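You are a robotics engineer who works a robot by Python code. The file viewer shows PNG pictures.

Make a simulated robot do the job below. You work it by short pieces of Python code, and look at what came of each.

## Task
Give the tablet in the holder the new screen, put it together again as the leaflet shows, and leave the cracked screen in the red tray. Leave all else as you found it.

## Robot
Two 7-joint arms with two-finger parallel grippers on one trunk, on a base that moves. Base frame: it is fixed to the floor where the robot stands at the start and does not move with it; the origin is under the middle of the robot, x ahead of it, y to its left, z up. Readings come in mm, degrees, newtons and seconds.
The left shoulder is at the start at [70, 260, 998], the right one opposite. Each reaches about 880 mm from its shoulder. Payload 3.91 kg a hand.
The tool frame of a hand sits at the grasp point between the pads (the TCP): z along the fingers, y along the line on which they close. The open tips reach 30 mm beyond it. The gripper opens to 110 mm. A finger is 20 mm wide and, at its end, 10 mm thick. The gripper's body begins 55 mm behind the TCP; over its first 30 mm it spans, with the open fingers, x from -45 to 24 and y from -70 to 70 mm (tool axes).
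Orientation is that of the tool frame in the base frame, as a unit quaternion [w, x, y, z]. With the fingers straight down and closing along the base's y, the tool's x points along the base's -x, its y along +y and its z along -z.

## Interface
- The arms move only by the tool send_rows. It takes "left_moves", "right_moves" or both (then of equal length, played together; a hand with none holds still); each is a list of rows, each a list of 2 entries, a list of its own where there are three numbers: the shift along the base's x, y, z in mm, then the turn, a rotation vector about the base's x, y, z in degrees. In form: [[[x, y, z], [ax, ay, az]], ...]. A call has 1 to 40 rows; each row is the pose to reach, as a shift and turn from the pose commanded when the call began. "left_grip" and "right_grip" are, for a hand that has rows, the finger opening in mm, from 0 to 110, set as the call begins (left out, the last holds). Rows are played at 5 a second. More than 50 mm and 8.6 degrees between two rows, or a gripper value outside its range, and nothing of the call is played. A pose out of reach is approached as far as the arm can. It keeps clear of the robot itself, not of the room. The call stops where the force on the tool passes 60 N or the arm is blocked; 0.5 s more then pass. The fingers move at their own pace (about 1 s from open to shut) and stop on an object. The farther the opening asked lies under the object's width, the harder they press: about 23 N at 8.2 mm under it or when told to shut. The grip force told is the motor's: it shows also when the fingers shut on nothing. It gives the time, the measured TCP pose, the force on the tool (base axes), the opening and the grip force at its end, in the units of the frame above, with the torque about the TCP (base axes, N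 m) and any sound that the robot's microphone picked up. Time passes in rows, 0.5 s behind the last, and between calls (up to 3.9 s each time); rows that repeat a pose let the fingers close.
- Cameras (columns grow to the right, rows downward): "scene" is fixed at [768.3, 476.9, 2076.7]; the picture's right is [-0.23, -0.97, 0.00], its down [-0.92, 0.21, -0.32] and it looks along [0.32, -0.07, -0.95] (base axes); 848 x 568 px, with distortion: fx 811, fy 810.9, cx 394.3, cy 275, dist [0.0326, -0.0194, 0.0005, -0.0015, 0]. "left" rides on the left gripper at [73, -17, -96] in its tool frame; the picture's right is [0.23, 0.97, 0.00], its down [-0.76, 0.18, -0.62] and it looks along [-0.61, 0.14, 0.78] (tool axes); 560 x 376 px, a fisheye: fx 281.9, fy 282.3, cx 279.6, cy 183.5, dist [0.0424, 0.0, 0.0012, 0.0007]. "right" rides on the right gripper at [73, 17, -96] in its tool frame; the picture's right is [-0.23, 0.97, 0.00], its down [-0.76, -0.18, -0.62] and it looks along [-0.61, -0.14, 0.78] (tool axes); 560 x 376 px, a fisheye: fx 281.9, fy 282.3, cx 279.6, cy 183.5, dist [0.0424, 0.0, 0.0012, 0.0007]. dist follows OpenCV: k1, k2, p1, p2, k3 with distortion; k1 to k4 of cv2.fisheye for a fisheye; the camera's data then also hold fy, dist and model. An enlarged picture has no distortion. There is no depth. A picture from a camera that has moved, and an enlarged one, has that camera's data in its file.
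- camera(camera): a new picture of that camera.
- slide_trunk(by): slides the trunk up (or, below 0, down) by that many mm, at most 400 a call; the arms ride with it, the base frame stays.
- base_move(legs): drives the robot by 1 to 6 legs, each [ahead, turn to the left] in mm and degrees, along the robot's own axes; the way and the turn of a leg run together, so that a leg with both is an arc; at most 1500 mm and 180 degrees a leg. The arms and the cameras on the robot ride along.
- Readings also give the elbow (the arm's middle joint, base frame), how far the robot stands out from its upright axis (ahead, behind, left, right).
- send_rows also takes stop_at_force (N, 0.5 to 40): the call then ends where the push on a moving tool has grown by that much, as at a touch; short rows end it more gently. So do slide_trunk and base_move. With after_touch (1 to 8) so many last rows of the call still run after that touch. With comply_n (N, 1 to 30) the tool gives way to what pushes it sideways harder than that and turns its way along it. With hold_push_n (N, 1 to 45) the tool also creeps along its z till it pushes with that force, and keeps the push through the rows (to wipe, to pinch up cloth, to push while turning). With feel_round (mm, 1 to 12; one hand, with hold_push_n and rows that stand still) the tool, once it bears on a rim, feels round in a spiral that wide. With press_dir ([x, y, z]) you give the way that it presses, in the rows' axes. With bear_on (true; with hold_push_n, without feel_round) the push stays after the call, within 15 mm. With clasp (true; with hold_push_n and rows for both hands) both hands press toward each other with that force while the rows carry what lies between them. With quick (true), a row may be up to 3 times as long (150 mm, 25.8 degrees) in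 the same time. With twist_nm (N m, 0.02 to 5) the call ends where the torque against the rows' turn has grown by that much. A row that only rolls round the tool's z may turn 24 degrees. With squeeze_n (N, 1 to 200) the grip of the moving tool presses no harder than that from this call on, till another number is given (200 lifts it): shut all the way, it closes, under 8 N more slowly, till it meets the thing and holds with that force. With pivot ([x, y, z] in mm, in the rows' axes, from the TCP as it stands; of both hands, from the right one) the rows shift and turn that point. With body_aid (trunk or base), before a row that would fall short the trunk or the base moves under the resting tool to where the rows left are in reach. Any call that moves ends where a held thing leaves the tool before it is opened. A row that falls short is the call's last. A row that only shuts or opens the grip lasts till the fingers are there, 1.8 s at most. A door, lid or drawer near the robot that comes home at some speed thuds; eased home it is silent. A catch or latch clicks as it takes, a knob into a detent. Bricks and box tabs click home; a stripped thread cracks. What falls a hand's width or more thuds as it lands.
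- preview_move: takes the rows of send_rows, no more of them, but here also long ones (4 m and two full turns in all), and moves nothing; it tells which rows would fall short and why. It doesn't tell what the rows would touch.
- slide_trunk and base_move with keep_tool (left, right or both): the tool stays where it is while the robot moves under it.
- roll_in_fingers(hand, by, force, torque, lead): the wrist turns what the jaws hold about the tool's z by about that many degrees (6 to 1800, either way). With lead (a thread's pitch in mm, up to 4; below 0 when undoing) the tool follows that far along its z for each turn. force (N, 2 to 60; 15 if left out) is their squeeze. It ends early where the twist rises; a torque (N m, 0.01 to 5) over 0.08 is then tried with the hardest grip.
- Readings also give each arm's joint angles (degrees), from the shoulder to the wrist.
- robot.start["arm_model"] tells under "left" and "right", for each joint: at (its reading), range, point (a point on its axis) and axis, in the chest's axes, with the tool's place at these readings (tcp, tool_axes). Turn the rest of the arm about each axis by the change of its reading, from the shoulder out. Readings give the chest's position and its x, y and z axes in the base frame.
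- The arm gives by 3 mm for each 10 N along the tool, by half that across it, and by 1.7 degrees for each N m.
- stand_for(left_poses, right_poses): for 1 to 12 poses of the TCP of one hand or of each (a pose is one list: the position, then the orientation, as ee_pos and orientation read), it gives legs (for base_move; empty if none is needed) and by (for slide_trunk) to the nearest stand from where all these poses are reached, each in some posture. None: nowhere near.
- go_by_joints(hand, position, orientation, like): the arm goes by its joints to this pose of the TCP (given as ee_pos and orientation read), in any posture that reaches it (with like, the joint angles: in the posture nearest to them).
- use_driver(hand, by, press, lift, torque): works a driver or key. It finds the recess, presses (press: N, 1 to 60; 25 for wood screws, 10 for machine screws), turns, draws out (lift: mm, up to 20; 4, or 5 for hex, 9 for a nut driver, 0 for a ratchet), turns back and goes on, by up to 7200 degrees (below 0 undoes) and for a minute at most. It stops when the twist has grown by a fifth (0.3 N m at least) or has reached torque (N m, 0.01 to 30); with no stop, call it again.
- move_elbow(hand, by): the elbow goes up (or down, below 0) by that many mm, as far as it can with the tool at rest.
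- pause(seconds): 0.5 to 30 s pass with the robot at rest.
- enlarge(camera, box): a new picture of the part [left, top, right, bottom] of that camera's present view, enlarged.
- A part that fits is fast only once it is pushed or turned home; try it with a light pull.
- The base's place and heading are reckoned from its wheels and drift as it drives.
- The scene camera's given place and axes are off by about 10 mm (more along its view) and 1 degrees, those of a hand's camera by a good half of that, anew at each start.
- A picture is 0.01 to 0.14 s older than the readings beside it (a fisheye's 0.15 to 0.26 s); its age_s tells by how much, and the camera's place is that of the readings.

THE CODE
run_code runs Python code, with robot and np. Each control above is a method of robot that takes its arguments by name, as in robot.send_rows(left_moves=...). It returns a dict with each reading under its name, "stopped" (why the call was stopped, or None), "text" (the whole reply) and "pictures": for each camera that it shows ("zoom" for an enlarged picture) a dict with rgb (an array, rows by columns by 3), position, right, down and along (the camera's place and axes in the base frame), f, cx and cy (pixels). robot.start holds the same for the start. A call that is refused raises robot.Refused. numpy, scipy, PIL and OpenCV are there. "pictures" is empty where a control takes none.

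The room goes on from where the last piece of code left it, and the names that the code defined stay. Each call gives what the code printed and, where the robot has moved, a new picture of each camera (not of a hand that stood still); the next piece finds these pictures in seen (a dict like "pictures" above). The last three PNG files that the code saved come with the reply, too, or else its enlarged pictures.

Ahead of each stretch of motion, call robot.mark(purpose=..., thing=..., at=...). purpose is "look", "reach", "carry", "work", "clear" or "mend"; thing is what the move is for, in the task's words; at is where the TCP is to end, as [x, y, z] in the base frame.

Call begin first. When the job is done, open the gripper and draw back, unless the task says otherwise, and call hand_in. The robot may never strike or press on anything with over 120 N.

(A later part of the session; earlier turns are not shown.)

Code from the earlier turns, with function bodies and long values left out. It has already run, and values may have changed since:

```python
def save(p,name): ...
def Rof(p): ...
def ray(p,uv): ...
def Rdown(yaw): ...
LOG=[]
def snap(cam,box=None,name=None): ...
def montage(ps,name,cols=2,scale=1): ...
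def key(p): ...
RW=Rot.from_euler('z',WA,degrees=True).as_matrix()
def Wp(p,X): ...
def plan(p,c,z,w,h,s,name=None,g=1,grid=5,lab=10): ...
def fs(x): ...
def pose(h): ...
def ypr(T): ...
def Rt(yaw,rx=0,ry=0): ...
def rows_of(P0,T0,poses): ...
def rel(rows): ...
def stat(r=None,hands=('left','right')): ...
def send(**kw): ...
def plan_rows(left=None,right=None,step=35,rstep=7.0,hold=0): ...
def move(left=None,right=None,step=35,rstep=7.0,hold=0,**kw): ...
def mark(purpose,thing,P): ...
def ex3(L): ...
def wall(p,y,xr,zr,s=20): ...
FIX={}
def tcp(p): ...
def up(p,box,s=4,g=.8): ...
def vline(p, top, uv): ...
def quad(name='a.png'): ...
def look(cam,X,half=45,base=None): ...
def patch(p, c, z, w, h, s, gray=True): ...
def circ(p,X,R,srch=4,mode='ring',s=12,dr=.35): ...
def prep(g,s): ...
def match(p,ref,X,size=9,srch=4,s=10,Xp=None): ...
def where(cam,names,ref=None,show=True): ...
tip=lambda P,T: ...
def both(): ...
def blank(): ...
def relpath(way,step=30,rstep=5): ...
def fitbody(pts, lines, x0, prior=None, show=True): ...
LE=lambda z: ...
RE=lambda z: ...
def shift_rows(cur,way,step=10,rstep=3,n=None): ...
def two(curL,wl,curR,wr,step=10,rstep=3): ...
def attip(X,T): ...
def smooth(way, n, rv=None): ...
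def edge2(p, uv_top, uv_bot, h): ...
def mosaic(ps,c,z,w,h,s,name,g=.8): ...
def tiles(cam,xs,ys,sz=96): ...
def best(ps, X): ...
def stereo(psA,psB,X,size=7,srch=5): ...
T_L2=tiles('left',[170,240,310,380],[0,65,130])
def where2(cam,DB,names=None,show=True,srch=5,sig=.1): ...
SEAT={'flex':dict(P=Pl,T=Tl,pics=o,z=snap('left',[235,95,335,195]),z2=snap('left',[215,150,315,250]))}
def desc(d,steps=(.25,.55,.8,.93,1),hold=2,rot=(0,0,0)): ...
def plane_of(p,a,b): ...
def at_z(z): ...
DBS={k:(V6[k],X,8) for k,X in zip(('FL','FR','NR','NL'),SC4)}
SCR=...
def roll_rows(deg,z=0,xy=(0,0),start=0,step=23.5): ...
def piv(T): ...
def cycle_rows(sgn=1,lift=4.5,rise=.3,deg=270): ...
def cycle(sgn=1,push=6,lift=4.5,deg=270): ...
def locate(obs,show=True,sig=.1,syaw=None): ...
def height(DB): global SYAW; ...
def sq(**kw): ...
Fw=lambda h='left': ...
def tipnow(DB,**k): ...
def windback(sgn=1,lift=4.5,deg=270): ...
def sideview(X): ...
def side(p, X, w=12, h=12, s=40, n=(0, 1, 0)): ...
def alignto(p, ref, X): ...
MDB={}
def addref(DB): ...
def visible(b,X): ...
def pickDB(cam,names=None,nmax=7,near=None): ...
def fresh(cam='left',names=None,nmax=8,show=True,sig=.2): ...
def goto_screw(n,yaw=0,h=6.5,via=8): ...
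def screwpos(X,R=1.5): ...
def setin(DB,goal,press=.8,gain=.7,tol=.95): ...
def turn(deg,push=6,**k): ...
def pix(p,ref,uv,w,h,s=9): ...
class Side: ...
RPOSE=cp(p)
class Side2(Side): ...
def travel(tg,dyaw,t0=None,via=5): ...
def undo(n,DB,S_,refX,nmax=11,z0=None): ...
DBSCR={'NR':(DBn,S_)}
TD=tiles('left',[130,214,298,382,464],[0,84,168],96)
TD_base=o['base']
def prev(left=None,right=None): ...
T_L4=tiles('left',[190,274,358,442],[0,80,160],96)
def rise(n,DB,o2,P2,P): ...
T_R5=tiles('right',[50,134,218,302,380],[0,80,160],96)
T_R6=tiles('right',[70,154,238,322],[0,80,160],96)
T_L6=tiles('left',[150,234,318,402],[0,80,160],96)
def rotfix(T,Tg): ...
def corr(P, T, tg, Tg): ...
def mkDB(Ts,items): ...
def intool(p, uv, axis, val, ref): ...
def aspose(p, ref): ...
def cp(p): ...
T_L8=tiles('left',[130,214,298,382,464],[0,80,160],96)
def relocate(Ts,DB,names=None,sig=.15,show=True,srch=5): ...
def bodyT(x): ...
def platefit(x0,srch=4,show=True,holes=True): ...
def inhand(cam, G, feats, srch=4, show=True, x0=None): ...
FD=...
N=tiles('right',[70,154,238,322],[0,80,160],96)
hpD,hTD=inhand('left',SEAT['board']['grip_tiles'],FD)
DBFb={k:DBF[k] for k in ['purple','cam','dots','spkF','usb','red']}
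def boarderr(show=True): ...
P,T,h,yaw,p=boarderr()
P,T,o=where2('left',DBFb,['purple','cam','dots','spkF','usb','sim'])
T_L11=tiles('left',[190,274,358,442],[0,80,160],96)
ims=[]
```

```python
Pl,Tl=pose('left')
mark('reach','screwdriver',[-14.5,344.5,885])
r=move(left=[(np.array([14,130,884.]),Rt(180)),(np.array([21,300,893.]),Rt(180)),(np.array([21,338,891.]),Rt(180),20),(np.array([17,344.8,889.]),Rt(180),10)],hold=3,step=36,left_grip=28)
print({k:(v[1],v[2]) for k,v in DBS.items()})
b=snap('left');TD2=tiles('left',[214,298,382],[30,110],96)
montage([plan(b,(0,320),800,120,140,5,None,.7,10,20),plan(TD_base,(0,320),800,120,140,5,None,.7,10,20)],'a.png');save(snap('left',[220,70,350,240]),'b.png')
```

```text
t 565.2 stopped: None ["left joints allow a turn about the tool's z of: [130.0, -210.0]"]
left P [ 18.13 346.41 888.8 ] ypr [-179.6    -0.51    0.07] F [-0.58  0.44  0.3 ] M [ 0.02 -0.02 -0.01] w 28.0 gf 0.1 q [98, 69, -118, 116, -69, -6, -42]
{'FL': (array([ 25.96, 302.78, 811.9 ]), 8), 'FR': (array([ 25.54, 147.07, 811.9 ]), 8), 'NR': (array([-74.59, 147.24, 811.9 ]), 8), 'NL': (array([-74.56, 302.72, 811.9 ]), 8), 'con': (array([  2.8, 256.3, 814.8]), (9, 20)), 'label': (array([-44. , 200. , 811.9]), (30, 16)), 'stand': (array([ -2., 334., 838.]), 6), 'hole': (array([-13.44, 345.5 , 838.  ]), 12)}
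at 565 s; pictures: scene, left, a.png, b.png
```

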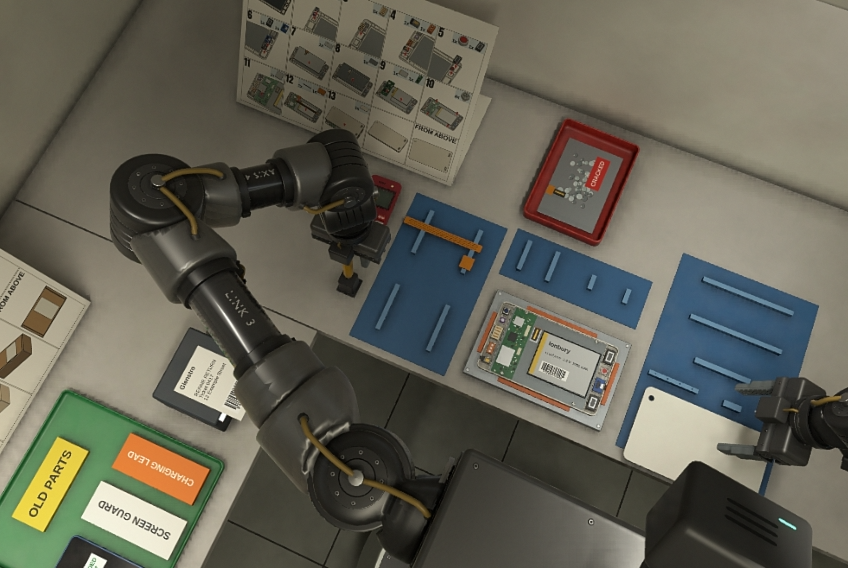

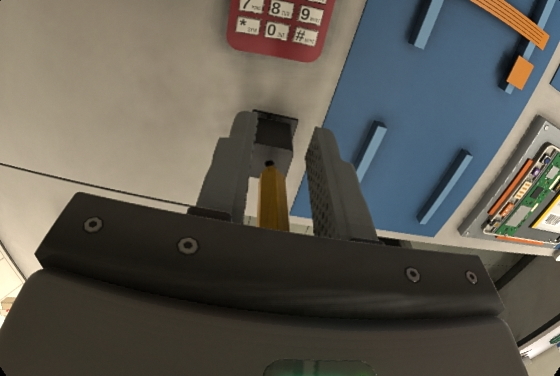

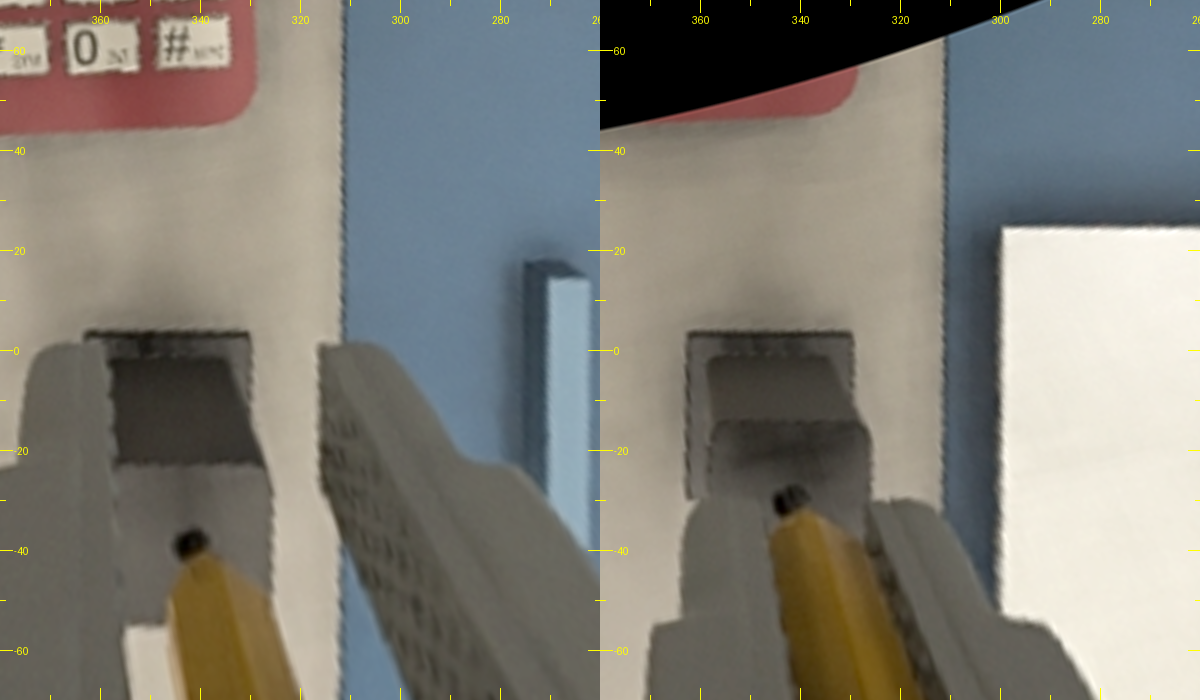

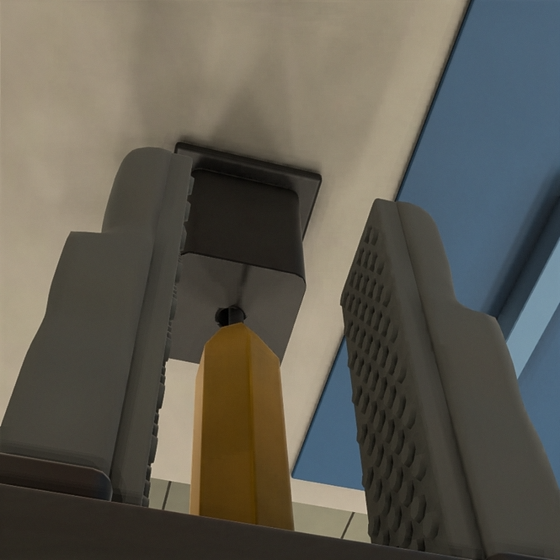

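```python
DBK=mkDB(TD,[('bR',[3.8,329.8,800],6),('bL',[3.8,362.3,800],6),('tR',[-1.8,333.8,835.35],5),('brd',[48,46,817],10),('cam',[44.1,88.6,818.6],8),('bFL',[70.09,109.54,810.42],9),('brid',[92,179,812],(26,26))])
DBK.pop('brd')
P,T,o=where2('left',DBK)
d,rv=corr(P,T,[-14.3,344.9,855],Rt(180));print(d,rv)
r=send(left_moves=rel([[d*[f,g,g],rv*g] for f,g in ((.15,.4),(.42,.8),(.7,1),(.9,1),(1,1),(1,1),(1,1))]))
P,T,o=where2('left',DBK)
save(snap('left',[230,70,360,240]),'b.png')
```

```text
left TCP [ 17.16 345.53 886.  ] ypr [-179.56   -0.56    0.13] tip [ 17.09 345.24 856.  ] corr [-0.04  0.04  0.05 -0.12 -0.35 -0.94] res [0.07 0.15 0.33 0.02 0.03]
  ncc {'bR': 0.89, 'bL': 0.83, 'tR': 0.78, 'cam': 0.18, 'bFL': 0.89, 'brid': 0.87}
[-31.46  -0.63  -1.  ] [ 0.56 -0.13 -0.44]
t 566.7 stopped: None ["left joints allow a turn about the tool's z of: [130.0, -210.0]"]
left P [-15.3  342.89 887.6 ] ypr [179.93  -0.04   0.11] F [ 0.83 -0.63 -0.2 ] M [ 0.02 -0.01  0.  ] w 28.0 gf 0.0 q [97, 72, -118, 123, -71, -9, -40]
left TCP [-15.61 344.13 885.62] ypr [179.9   -0.06   0.22] tip [-15.73 344.1  855.62] corr [-0.01 -0.02 -0.03  0.59 -0.06  0.42] res [0.07 0.03 0.02 0.02]
  ncc {'bR': 0.98, 'bL': 0.99, 'tR': 0.96, 'brid': 0.98}
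at 567 s; pictures: scene, left, b.png
```

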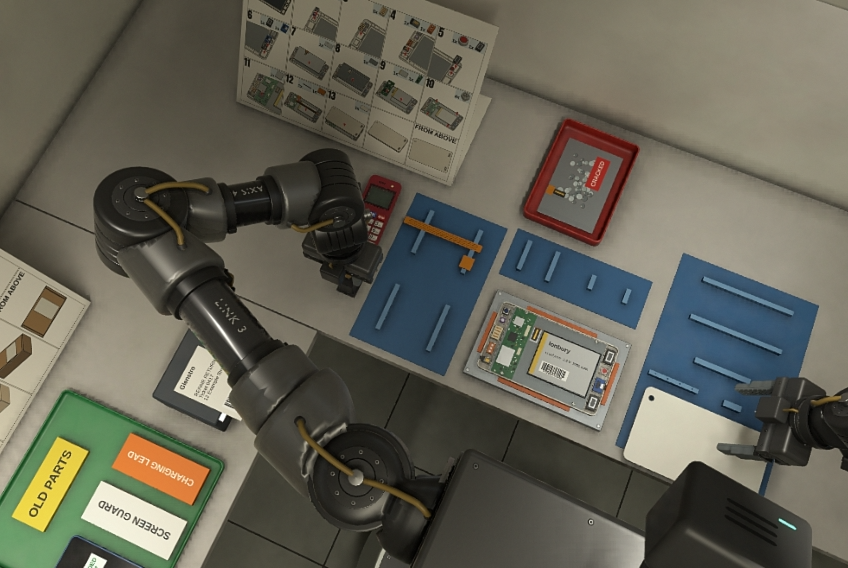

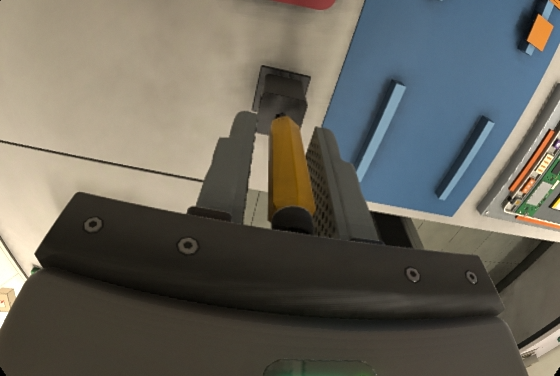

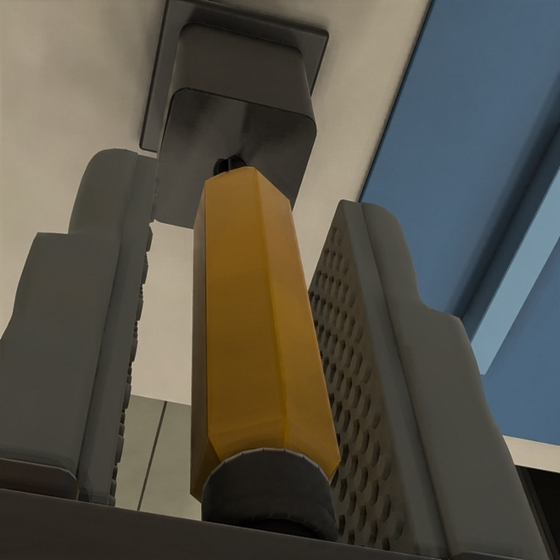

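```python
pn=snap('left',[240,100,340,240]);b=snap('left')
def onx(p,uv,x):
    q=cp(p);dd=ray(q,uv)[0];return q['position']+dd*(x-q['position'][0])/dd[0]
ims=[]
for z in (850,915):
    X=np.array([-7.,345,z])
    ims+=[plan(best(TD,X),(-10,345),z,24,24,18,None,.6,1,5),plan(look('left',X,30),(-10,345),z,24,24,18,None,.6,1,5)]
montage(ims,'a.png',2)
print(SEAT['driver'].keys() if isinstance(SEAT['driver'],dict) else type(SEAT['driver']))
```

```text
dict_keys(['P', 'T', 'pics', 'z'])
at 567 s; pictures: a.png
```

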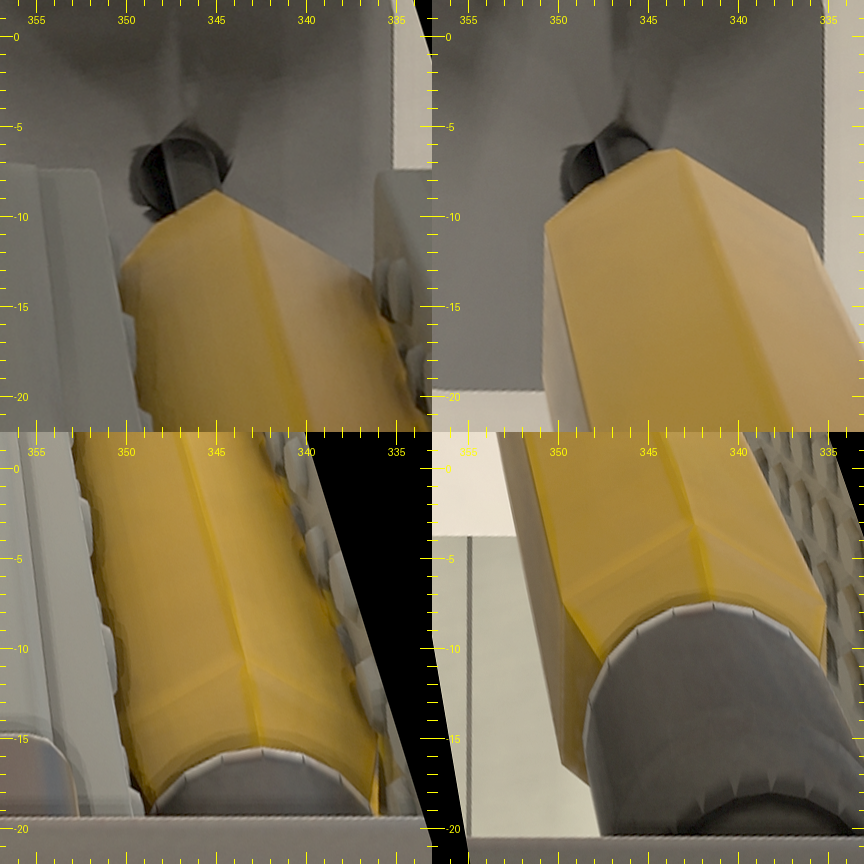

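```python
Tg=Rt(180,.7,3.1);d=np.array([-10.65,343.7,885.2])-P;rv=rotfix(T,Tg);print(d,rv)
r=send(left_moves=rel([[d*f,rv*f] for f in (.35,.75,.95,1,1,1)]))
P,T,o=where2('left',DBK)
ims=[plan(look('left',np.array([-7.,345,z]),30),(-10,345),z,24,24,18,None,.6,1,5) for z in (854.5,917.7)]
montage(ims,'a.png',2)
```

```text
[ 4.96 -0.43 -0.42] [0.76 2.88 0.09]
t 568.0 stopped: None ["left joints allow a turn about the tool's z of: [130.0, -210.0]"]
left P [ -9.87 343.78 887.8 ] ypr [179.89   1.03   2.75] F [-0.17 -0.62  0.5 ] M [0.01 0.04 0.  ] w 28.0 gf 0.0 q [97, 70, -118, 120, -72, -7, -39]
left TCP [ -9.88 343.69 885.06] ypr [179.92   0.96   2.8 ] tip [-11.34 344.2  855.1 ] corr [-0.05  0.02  0.06  0.67 -0.38  0.65] res [0.06 0.09 0.15 0.03]
  ncc {'bR': 0.96, 'bL': 0.96, 'tR': 0.88, 'brid': 0.96}
at 568 s; pictures: scene, left, a.png
```

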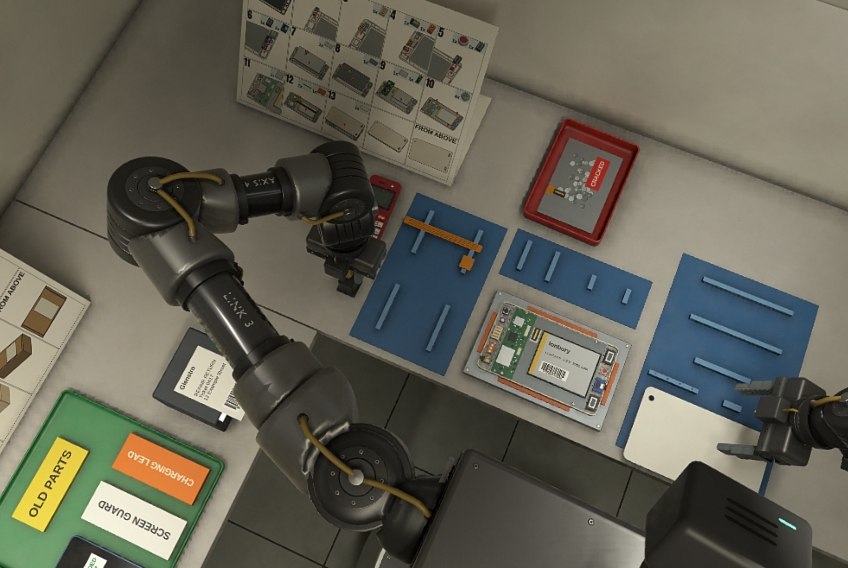

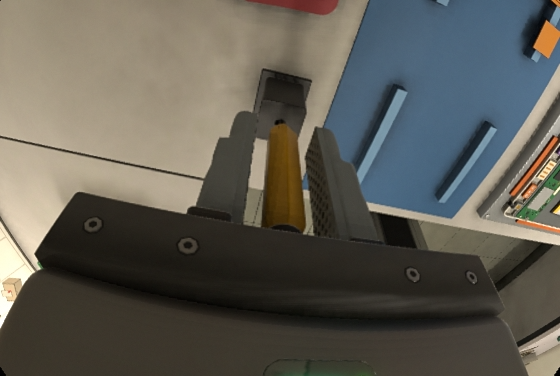

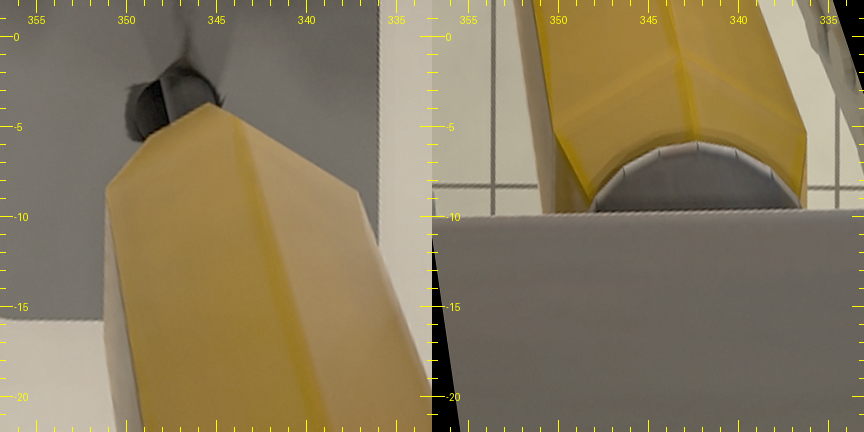

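```python
r=send(left_moves=rel([[[-.7,0,0]]]*4),left_grip=0,squeeze_n=200)
P,T,o=where2('left',DBK)
def handle(show=True):
    # the handle's axis in the tool frame, from its corner marks
    P,T=tcp(snap('left'));ims=[]
    for zt in (30.5,-32.7):
        X=P+T@np.array([4,0,zt]);p=look('left',X,30);c=cp(p)
        q=dict(p);q.update(cam='fixed',_R=Rdown(180)@T.T@Rof(c),_o=Rdown(180)@T.T@(c['position']-P))
        ims.append(plan(q,(4,0),-zt,20,20,22,None,.6,1,5))
    return ims
tipw=P+T@np.array([0,0,84.9]);print('tip',tipw)
rv=rotfix(T,Rt(180));dx=np.array([-14.22,345.5])-tipw[:2]
mark('carry','screwdriver to the screws',[-14,345,930])
rows=rel([[[dx[0]*g*.8,dx[1]*g*.8,z],rv*g] for z,g in ((2,.3),(7,.7),(15,1),(26,1),(37,1),(45,1),(48,1),(48,1),(48,1))])
r=send(left_moves=rows,pivot=[float(v) for v in RW@(T@np.array([0,0,84.9]))])
P,T,o=where2('left',DBK)
montage(handle()+[look('left',P+T@np.array([0,0,84.9]),12)],'a.png',3)
```

```text
t 569.2 stopped: None ["left joints allow a turn about the tool's z of: [130.0, -210.0]"]
left P [-10.03 343.66 888.  ] ypr [179.89   0.96   2.97] F [-0.68  0.25  0.  ] M [-0.03  0.    0.  ] w 13.1 gf 22.8 q [97, 70, -118, 120, -72, -7, -39]
left TCP [ -9.87 343.86 885.85] ypr [179.93   0.88   2.99] tip [-11.44 344.32 855.9 ] corr [-0.05  0.01  0.02  0.18 -0.16 -0.54] res [0.02 0.1  0.13 0.03]
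  ncc {'bR': 0.97, 'bL': 0.95, 'tR': 0.9, 'brid': 0.96}
tip [-14.3  345.17 801.08]
t 571.1 stopped: None ["left joints allow a turn about the tool's z of: [130.0, -210.0]"]
left P [-15.34 346.83 937.1 ] ypr [179.78   0.25  -0.04] F [ 0.94  0.07 -0.8 ] M [-0.02 -0.01 -0.01] w 13.1 gf 23.3 q [104, 74, -114, 126, -79, -4, -37]
left TCP [-15.4  346.29 934.09] ypr [179.98   0.1    0.12] tip [-15.46 346.34 904.09] corr [ 0.05 -0.04  0.01 -0.02  0.6  -1.33] res [0.09 0.07 0.22 0.02 0.04]
  ncc {'bR': 0.98, 'bL': 0.98, 'tR': 0.7, 'cam': 0.22, 'bFL': 0.89, 'brid': 0.87}
at 571 s; pictures: scene, left, a.png
```

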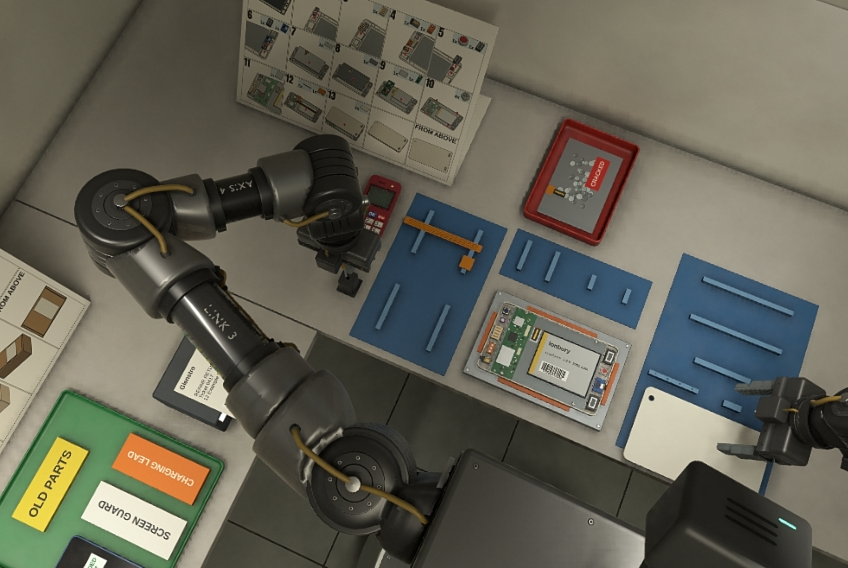

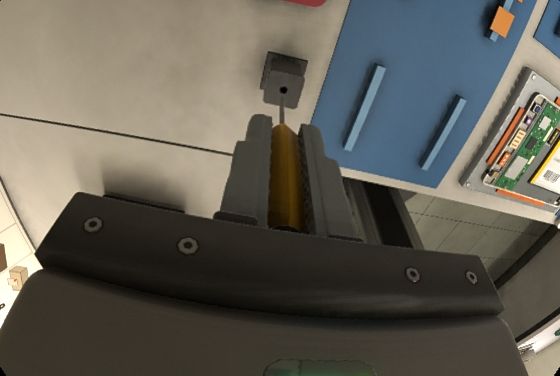

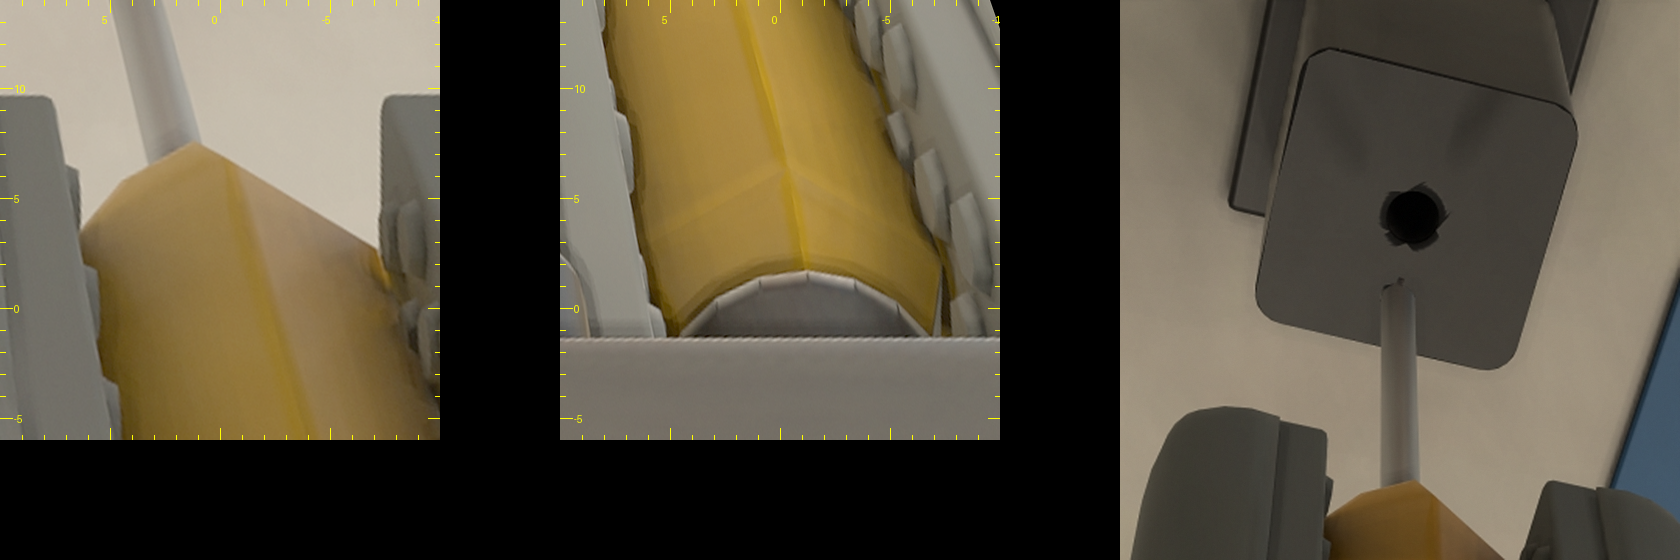

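```python
def toolview(p):
    P,T=tcp(p);c=cp(p);q=dict(p);q.update(cam='fixed',_R=Rdown(180)@T.T@Rof(c),_o=Rdown(180)@T.T@(c['position']-P));return q
print(Rdown(180))
pnew=look('left',P+T@np.array([0,0,85.8]),10)
old=[]
for nm,D in (('DBS',DBS),):
    for k,v in D.items():
        q=toolview(v[0]);u=Wp(q,np.array([.9,.2,-84.8]))[0]
        if (u>20).all() and (u<540).all(): old.append((nm,k,q))
for nm in DBSCR:
    for D in DBSCR[nm]:
        if isinstance(D,dict):
            for k,v in D.items():
                if isinstance(v,tuple):
                    q=toolview(v[0]);u=Wp(q,np.array([.9,.2,-84.8]))[0]
                    if (u>20).all() and (u<540).all(): old.append((nm,k,q))
print([(a,b) for a,b,c in old])
ims=[plan(toolview(pnew),(0,0),-85.8,10,10,40,None,.6,1,5)]+[plan(q,(0,0),-84.8,10,10,40,None,.6,1,5) for a,b,q in old[:3]]
montage(ims,'a.png',4)
print({n:[type(a) for a in DBSCR[n]] for n in DBSCR},SCR)
```

```text
[[ 1. -0.  0.]
 [-0. -1.  0.]
 [ 0.  0. -1.]]
[('DBS', 'NL'), ('DBS', 'stand'), ('DBS', 'hole'), ('NR', 'fence'), ('NR', 'pc'), ('FR', 'spkF')]
{'NR': [<class 'dict'>, <class 'numpy.ndarray'>], 'FR': [<class 'dict'>, <class 'numpy.ndarray'>]} {'FL': array([ 54.1,  58.1, 817.8]), 'NL': array([-55.2,  58. , 817.8]), 'FR': array([ 54.1, -62. , 816.7]), 'NR': array([-55.1, -62. , 816.7])}
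at 571 s; pictures: a.png
```

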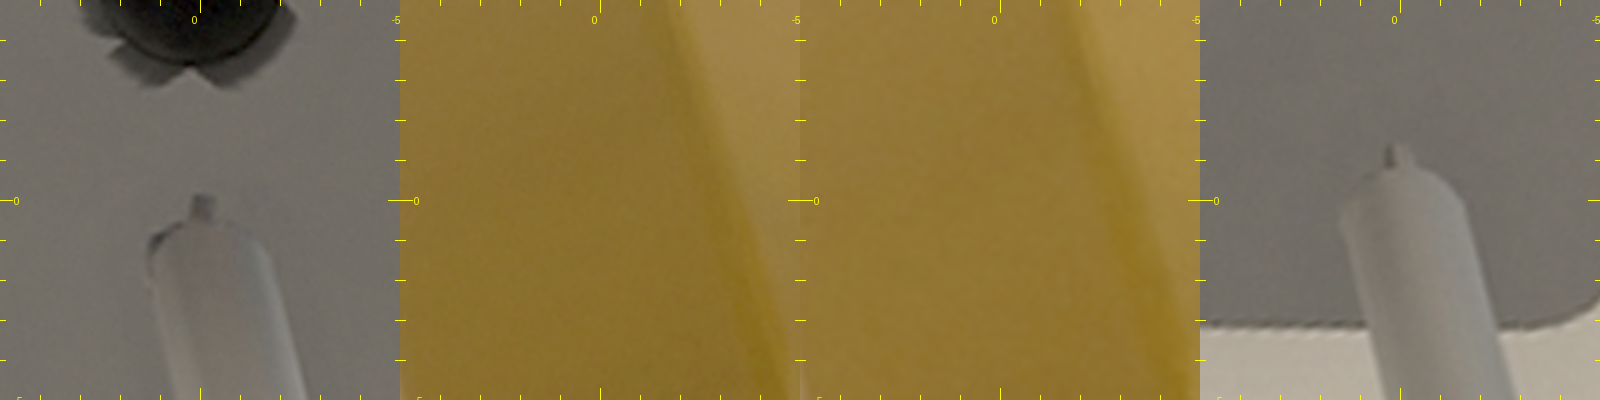

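```python
DT=np.array([-.35,-.05,85.8])
ims=[plan(q,(0,0),-84.8,10,10,30,None,.6,1,5) for a,b,q in old[3:]]
for Ts,X in ((T_L11,[54,57.6,819.5]),(T_L11,[-55.3,57.6,819.5]),(T_L11,[54,-62,818.4]),(N,[-55.2,-62,818.4]),(N,[54,-62,818.4])):
    X=np.array(X,float);ims.append(plan(best(Ts,X),X[:2],X[2],8,8,37.5,None,.8,1,5))
montage(ims,'a.png',4)
```

```text
at 571 s; pictures: a.png
```

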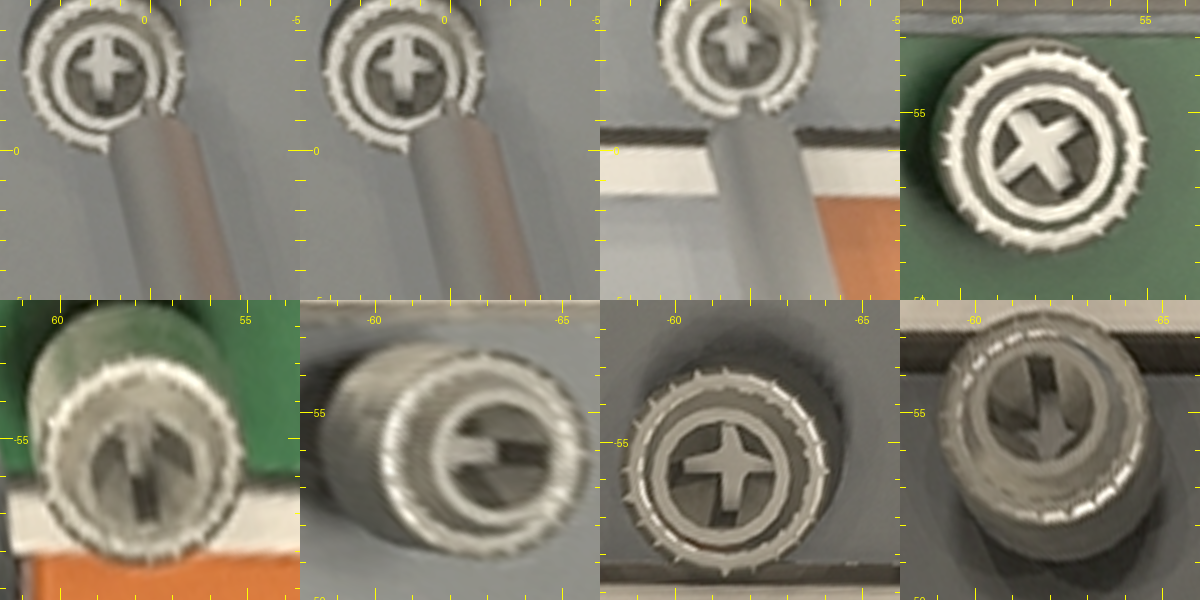

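```python
DT=np.array([-.6,0,85.8])
t0=P+T@DT;tg=np.array([54.0,57.6,825.5]);d=tg-t0;rv=rotfix(T,Rt(180))
mark('reach','far left screw',tg+[0,0,85.8])
rows=smooth([([5,-30,2],[0,0,10]),(d*[.93,.93,0]+[0,0,-8],[0,0,116]),(d,[0,0,122],1.6)],19)
r=send(left_moves=rows+[rows[-1]]*3,pivot=piv(T))
P,T,DB=fresh('left',['purple','cam','sim','dots','chips','spkF','bFL','fFL','text1'],nmax=9)
print('tip',P+T@DT)
S,c,p=screwpos(np.array([54,57.6,819.5]));print(S,c)
montage([plan(p,S[:2],S[2],10,10,40,None,.8,1,5),side(look('right',S,10),S+[0,0,2],14,14,30)],'a.png')
```

```text
t 575.6 stopped: None ["left joints allow a turn about the tool's z of: [300.0, -40.0]"]
left P [ 55.7   57.18 912.5 ] ypr [-58.06  -0.2    0.16] F [ 0.14 -0.02  0.  ] M [0.01 0.03 0.03] w 13.1 gf 22.9 q [96, 24, -111, 118, -70, -3, 126]
left TCP [ 55.87  57.33 910.39] ypr [-58.04  -0.17   0.02] tip [ 55.86  57.25 880.39] corr [-0.02 -0.    0.09 -1.02 -0.09  0.15] res [0.96 0.51 0.3  0.53 0.24 0.64]
  ncc {'chips': 0.92, 'fFL': 0.99, 'cam': 0.96, 'purple': 0.98, 'bFL': 0.95, 'text1': 0.98}
tip [ 56.16  56.58 824.59]
[ 54.12  58.07 819.5 ] 0.619716227054596
at 576 s; pictures: scene, left, a.png
```

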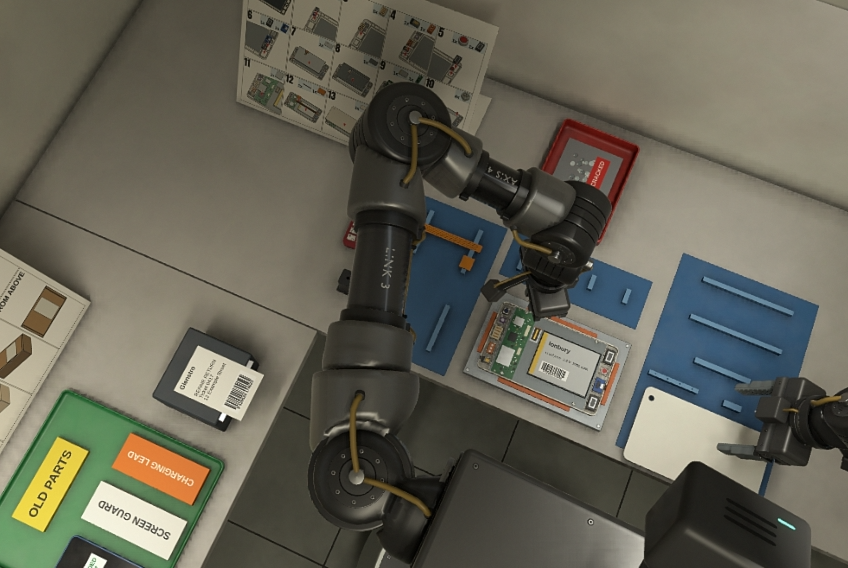

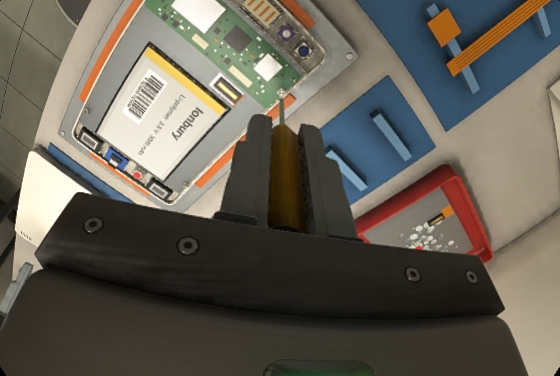

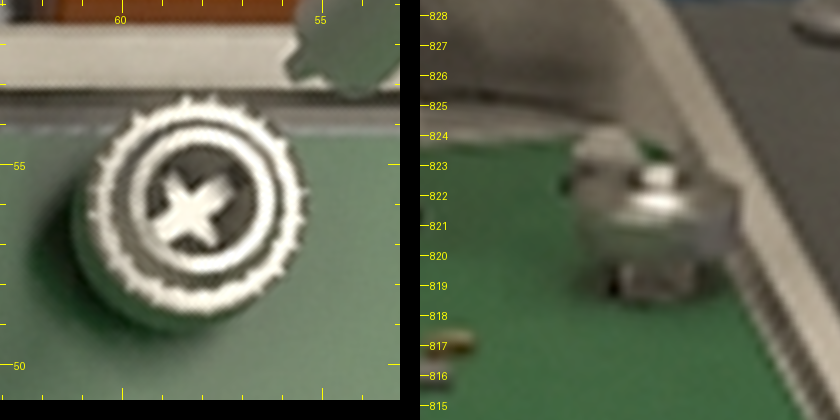

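```python
DBRS={'spkF':(MDB['spkF'][2][0],MDB['spkF'][0],(10,16)),'spkN':(MDB['spkN'][2][0],MDB['spkN'][0],(10,16)),'bFR':(MDB['bFR'][2][0],MDB['bFR'][0],9),'bNR':(MDB['bNR'][2][0],MDB['bNR'][0],9),'text1':(MDB['text1'][2][0],MDB['text1'][0],(12,22)),'text2':(MDB['text2'][2][0],MDB['text2'][0],(8,20))}
Pr,Tr,o=where2('right',DBRS,srch=8,sig=.3)
print(RPOSE['position'],cp(o['base'])['position'])
RPOSE=cp(o['base'])
montage([side(look('right',np.array(X,float),10),np.array(X,float)+[0,0,1],14,14,26) for X in ([54,58,818],[-55.2,58,818],[54,-62,817],[-55.1,-62,817])],'a.png',4)
```

```text
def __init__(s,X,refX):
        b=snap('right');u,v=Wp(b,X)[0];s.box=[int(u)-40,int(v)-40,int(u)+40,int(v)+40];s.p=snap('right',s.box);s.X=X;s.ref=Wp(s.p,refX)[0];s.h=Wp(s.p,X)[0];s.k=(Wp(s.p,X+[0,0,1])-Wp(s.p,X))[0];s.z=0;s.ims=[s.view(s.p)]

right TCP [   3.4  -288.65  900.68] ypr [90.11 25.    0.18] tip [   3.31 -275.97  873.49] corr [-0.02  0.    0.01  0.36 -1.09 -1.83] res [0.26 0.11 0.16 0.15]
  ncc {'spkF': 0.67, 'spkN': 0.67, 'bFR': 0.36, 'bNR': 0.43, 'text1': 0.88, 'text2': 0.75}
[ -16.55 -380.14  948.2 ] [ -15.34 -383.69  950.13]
at 576 s; pictures: a.png
```

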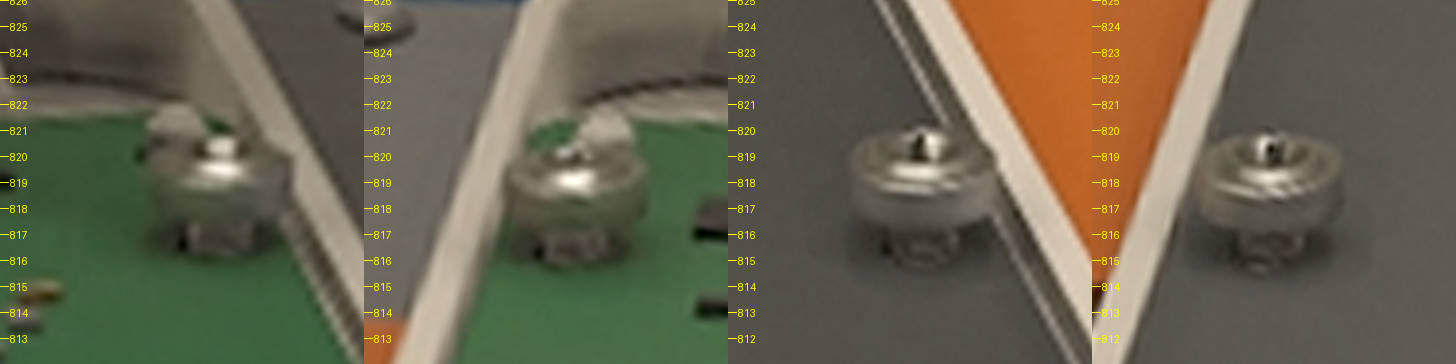

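```python
def centre(DB,S,h=1.3,tol=.6,n=2,gain=.75):
    for k in range(n):
        t=tipnow(DB);d=S+[0,0,h]-t;print('  tip-screw',t-S)
        if np.hypot(*d[:2])<tol:return t
        d[:2]*=gain
        sq(left_moves=rel([[d*[.7,.7,.5]],[d],[d],[d]]))
    t=tipnow(DB);print('  tip-screw',t-S);return t
def enter(DB,S,depth=1.75,extra=.9):
    t=tipnow(DB);d=S-[0,0,depth]-t;d[:2]*=.6
    sq(left_moves=rel([[[d[0],d[1],d[2]*.4]],[[d[0],d[1],d[2]*.8]],[[d[0],d[1],d[2]-extra]],[[d[0],d[1],d[2]-extra]]]))
    t=tipnow(DB);print('  in: tip-screw',t-S,'F',Fw());return t
S_FL=S.copy()
for k in ('chips',): DB[k]=(DB[k][0],np.array([44,47,817.1]),10)
mark('work','drive the far left screw in',S+[0,0,84])
centre(DB,S);t=enter(DB,S)
montage([snap('left',[255,65,310,120]),side(look('right',S,10),S+[0,0,1],14,14,36)],'a.png')
```

```text
tip-screw [ 2.05 -1.55  4.95]
  tip-screw [-0.7   0.14  1.26]
  tip-screw [-0.29  0.02  0.74]
  in: tip-screw [-0.1  -0.04 -0.64] F [-0.56  0.08 -0.2 ]
at 578 s; pictures: scene, left, a.png
```

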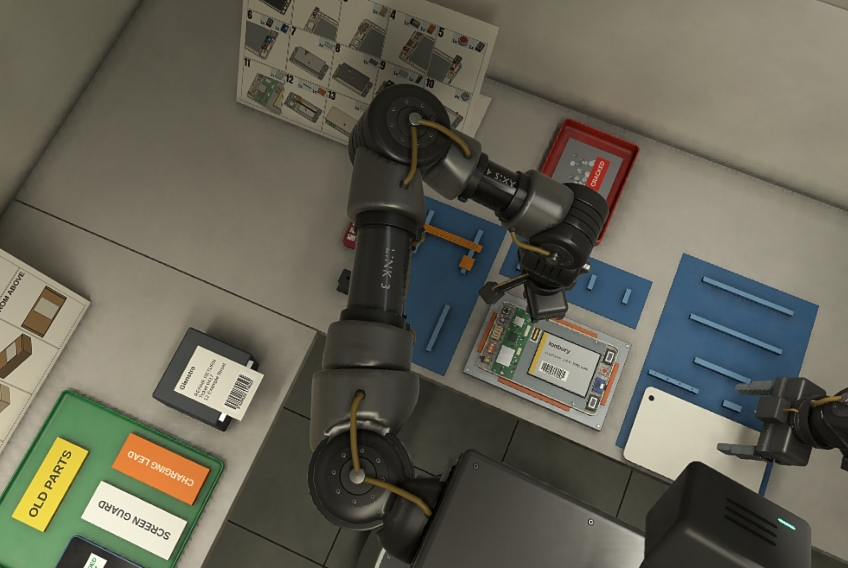

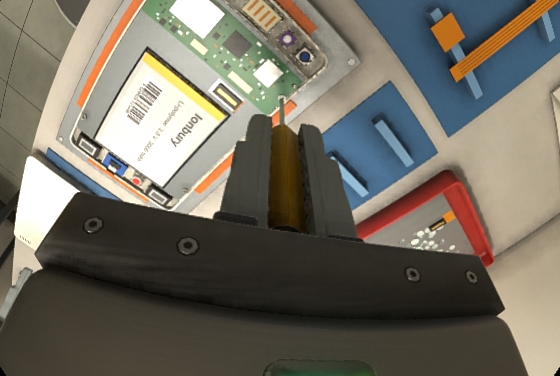

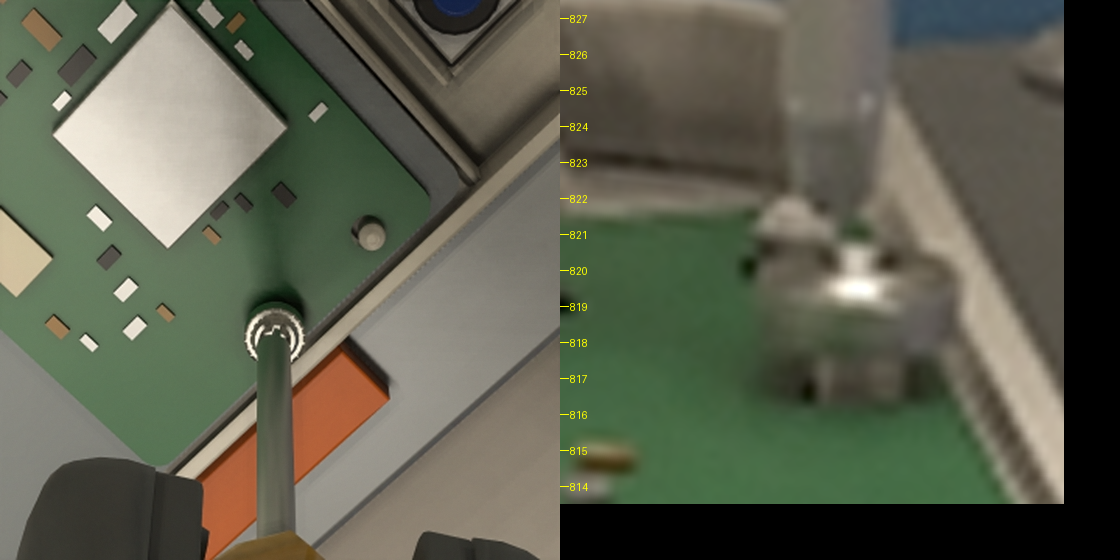

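```python
FRM={'purple':([27.1,88.8,816.9],7),'cam':([44.1,88.6,818.6],8),'sim':([4,88.5,817.4],(12,18)),'dots':([-24,88.6,817.2],(8,16)),'yellow':([-45,86,817],8),'spkF':([40,-89.5,817.4],(10,16)),'spkN':([-40.5,-89.3,817.4],(10,16)),'usb':([-10.4,-91,817],(12,12)),'red':([14,-90,819],7)}
relocate(T_R6,{k:(MDB[k][2][0],MDB[k][0],MDB[k][1]) for k in ['spkF','text1','text2','bFR']},show=False) if False else None
def covers(p,X,m=40):
    u=Wp(p,np.array(X,float))[0];return (u>m).all() and (u<np.array(p['rgb'].shape[1::-1])-m).all()
FREF={n:[] for n in FRM}
for n,(X,s) in FRM.items():
    for Ts in (T_L8,T_L2,T_L6,T_R6,T_R5):
        p=best(Ts,np.array(X,float))
        if covers(p,X) and visible_ref(p,X) if False else covers(p,X): FREF[n].append(p)
    print(n,len(FREF[n]),end='; ')
def frameDB(cam='left',names=None):
    b=snap(cam);o=cp(b)['position'];out={}
    for n in (names or FRM):
        X,s=FRM[n];X=np.array(X,float)
        if not visible(b,X):continue
        p=look(cam,X,45,b);sc=[(match(p,r_,X,s,4)[1],k) for k,r_ in enumerate(FREF[n][:1])]+[(match(p,r_,X,s,4)[1]-.15,k+1) for k,r_ in enumerate(FREF[n][1:])]
        if sc and max(sc)[0]>.45: out[n]=(FREF[n][max(sc)[1]],X,s)
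    return out
def fresh2(cam='left',names=None,show=True):
    FIX.pop(key(snap(cam)),None);D=frameDB(cam,names);P,T,o=where2(cam,D,show=show,sig=.15)
    return P,T,{n:(o[n],D[n][1],D[n][2]) for n in D if n in o}
P,T,DB=fresh2();print('tip',P+T@DT)
a=circ(snap('left',[235,45,325,135]),np.array([54,57.6,819.5]),2.6,1.5,'light');print(a[1:])
```

```text
purple 4; cam 4; sim 4; dots 4; yellow 4; spkF 4; spkN 3; usb 3; red 4; left TCP [ 53.43  58.85 906.58] ypr [-58.08  -0.23  -0.05] tip [ 53.46  58.73 876.58] corr [-0.01  0.03  0.07 -1.56  0.91  0.22] res [0.35 0.04 0.29 0.18 0.21]
  ncc {'purple': 0.87, 'cam': 0.75, 'sim': 0.95, 'spkN': 0.96, 'usb': 0.74}
tip [ 53.82  57.99 820.78]
(0.5935142636299133, array([ 54.23,  57.63, 819.5 ]))
at 578 s; pictures: 2682_zoom.png, 2683_zoom.png, 2684_zoom.png
```

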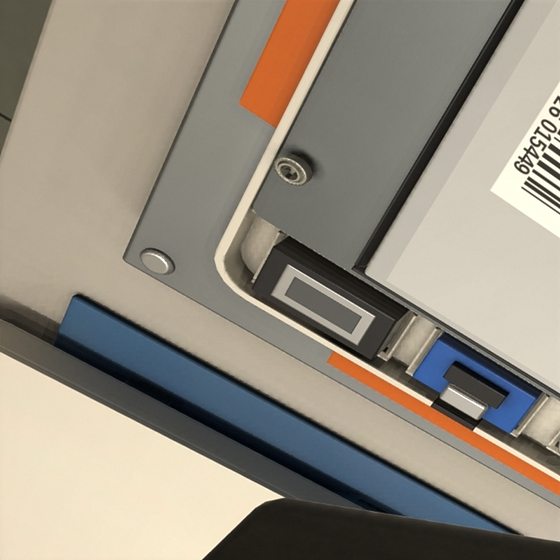

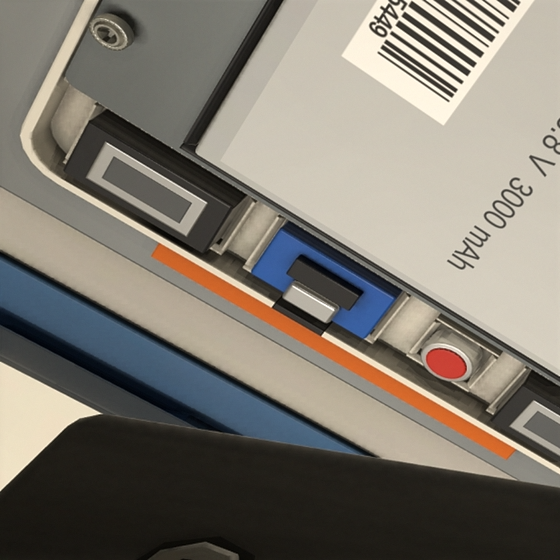

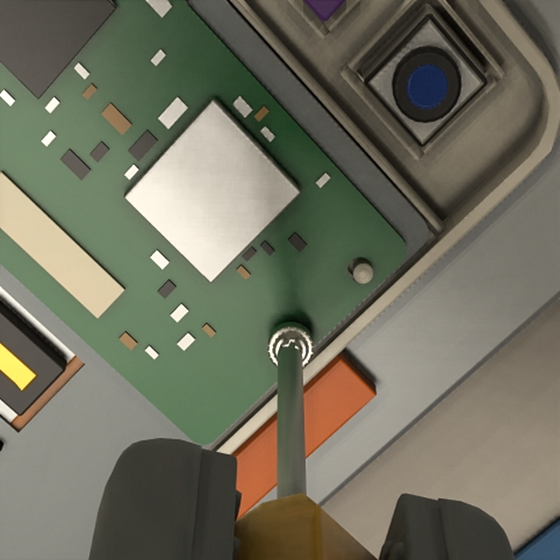

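```python
S=a[2].copy();S_FL=S.copy()
sd=Side2(S+[0,0,-.3],np.array([35,46,817.]))
t=enter(DB,S)
print(sd.step())
montage([snap('left',[255,65,310,120]),side(look('right',S,10),S+[0,0,1],14,14,36)],'a.png')
```

```text
in: tip-screw [ 0.12  0.01 -1.08] F [2.25 1.16 5.1 ]
  rise -0.04 total -0.04 (0.97)
-0.041087477716515636
at 579 s; pictures: scene, a.png
```

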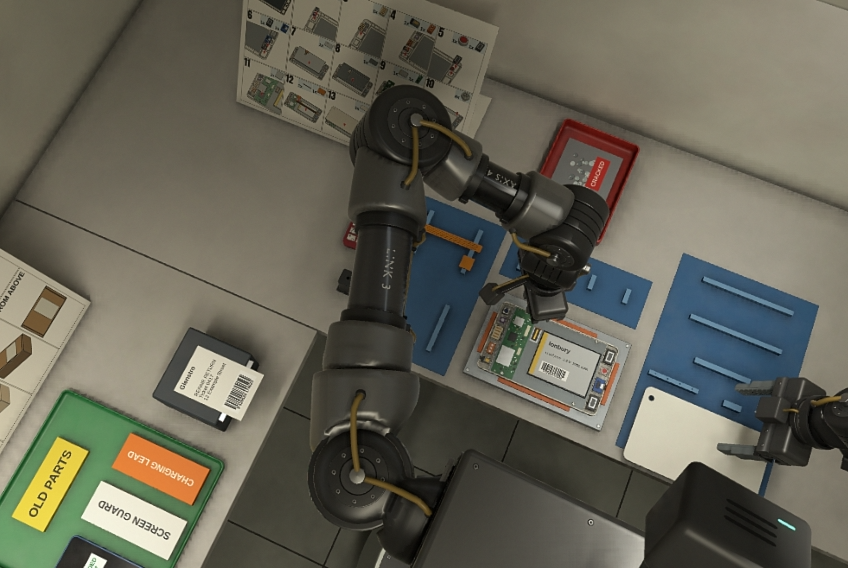

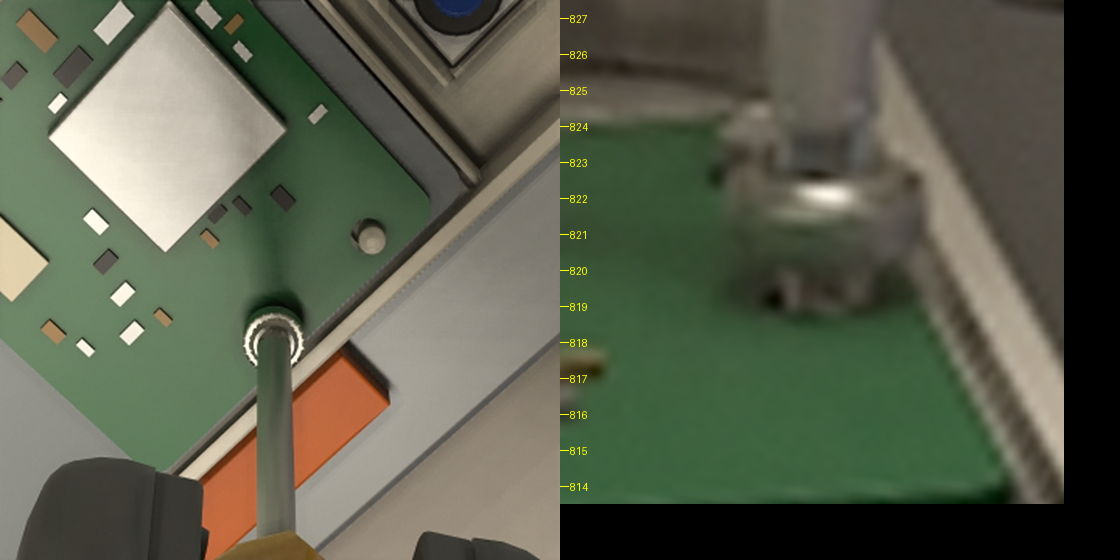

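```python
r=turn(-270,6,twist_nm=.1);print();print(r['text'][:600]);sd.step()
montage(sd.ims,'a.png',6)
```

```text
| F [0.03 0.64 5.7 ] Mz 0.02 t 582.8
clock: 582.8
left_ee_pos: [1081.0, 209.3, 903.1]
left_orientation: [0.003, 0.038, 0.999, 0.001]
left_ft_force: [0.4, 0.5, 5.7]
left_ft_torque: [-0.03, -0.16, 0.02]
left_grip_width: 13.1
left_gripper_force: 22.5
left_joint angles: [100.4, 21.5, -120.1, 117.9, -62.5, -3.4, -142.9]
left_elbow: [1199.0, 379.0, 1280.0]
right_ee_pos: [838.2, -38.1, 901.0]
right_orientation: [0.193, -0.441, 0.871, 0.098]
right_ft_force: [-0.6, -0.2, 1.1]
right_ft_torque: [0.03, -0.01, 0.02]
right_grip_width: 84.0
right_gripper_force: 0.1
right_joint angles: [85.9, 45.7, -105.7, 126.1, -51.9, -6.5, 73.0]
right_elbow: 
  rise -0.41 total -0.45 (0.95)
at 583 s; pictures: scene, left, a.png
```

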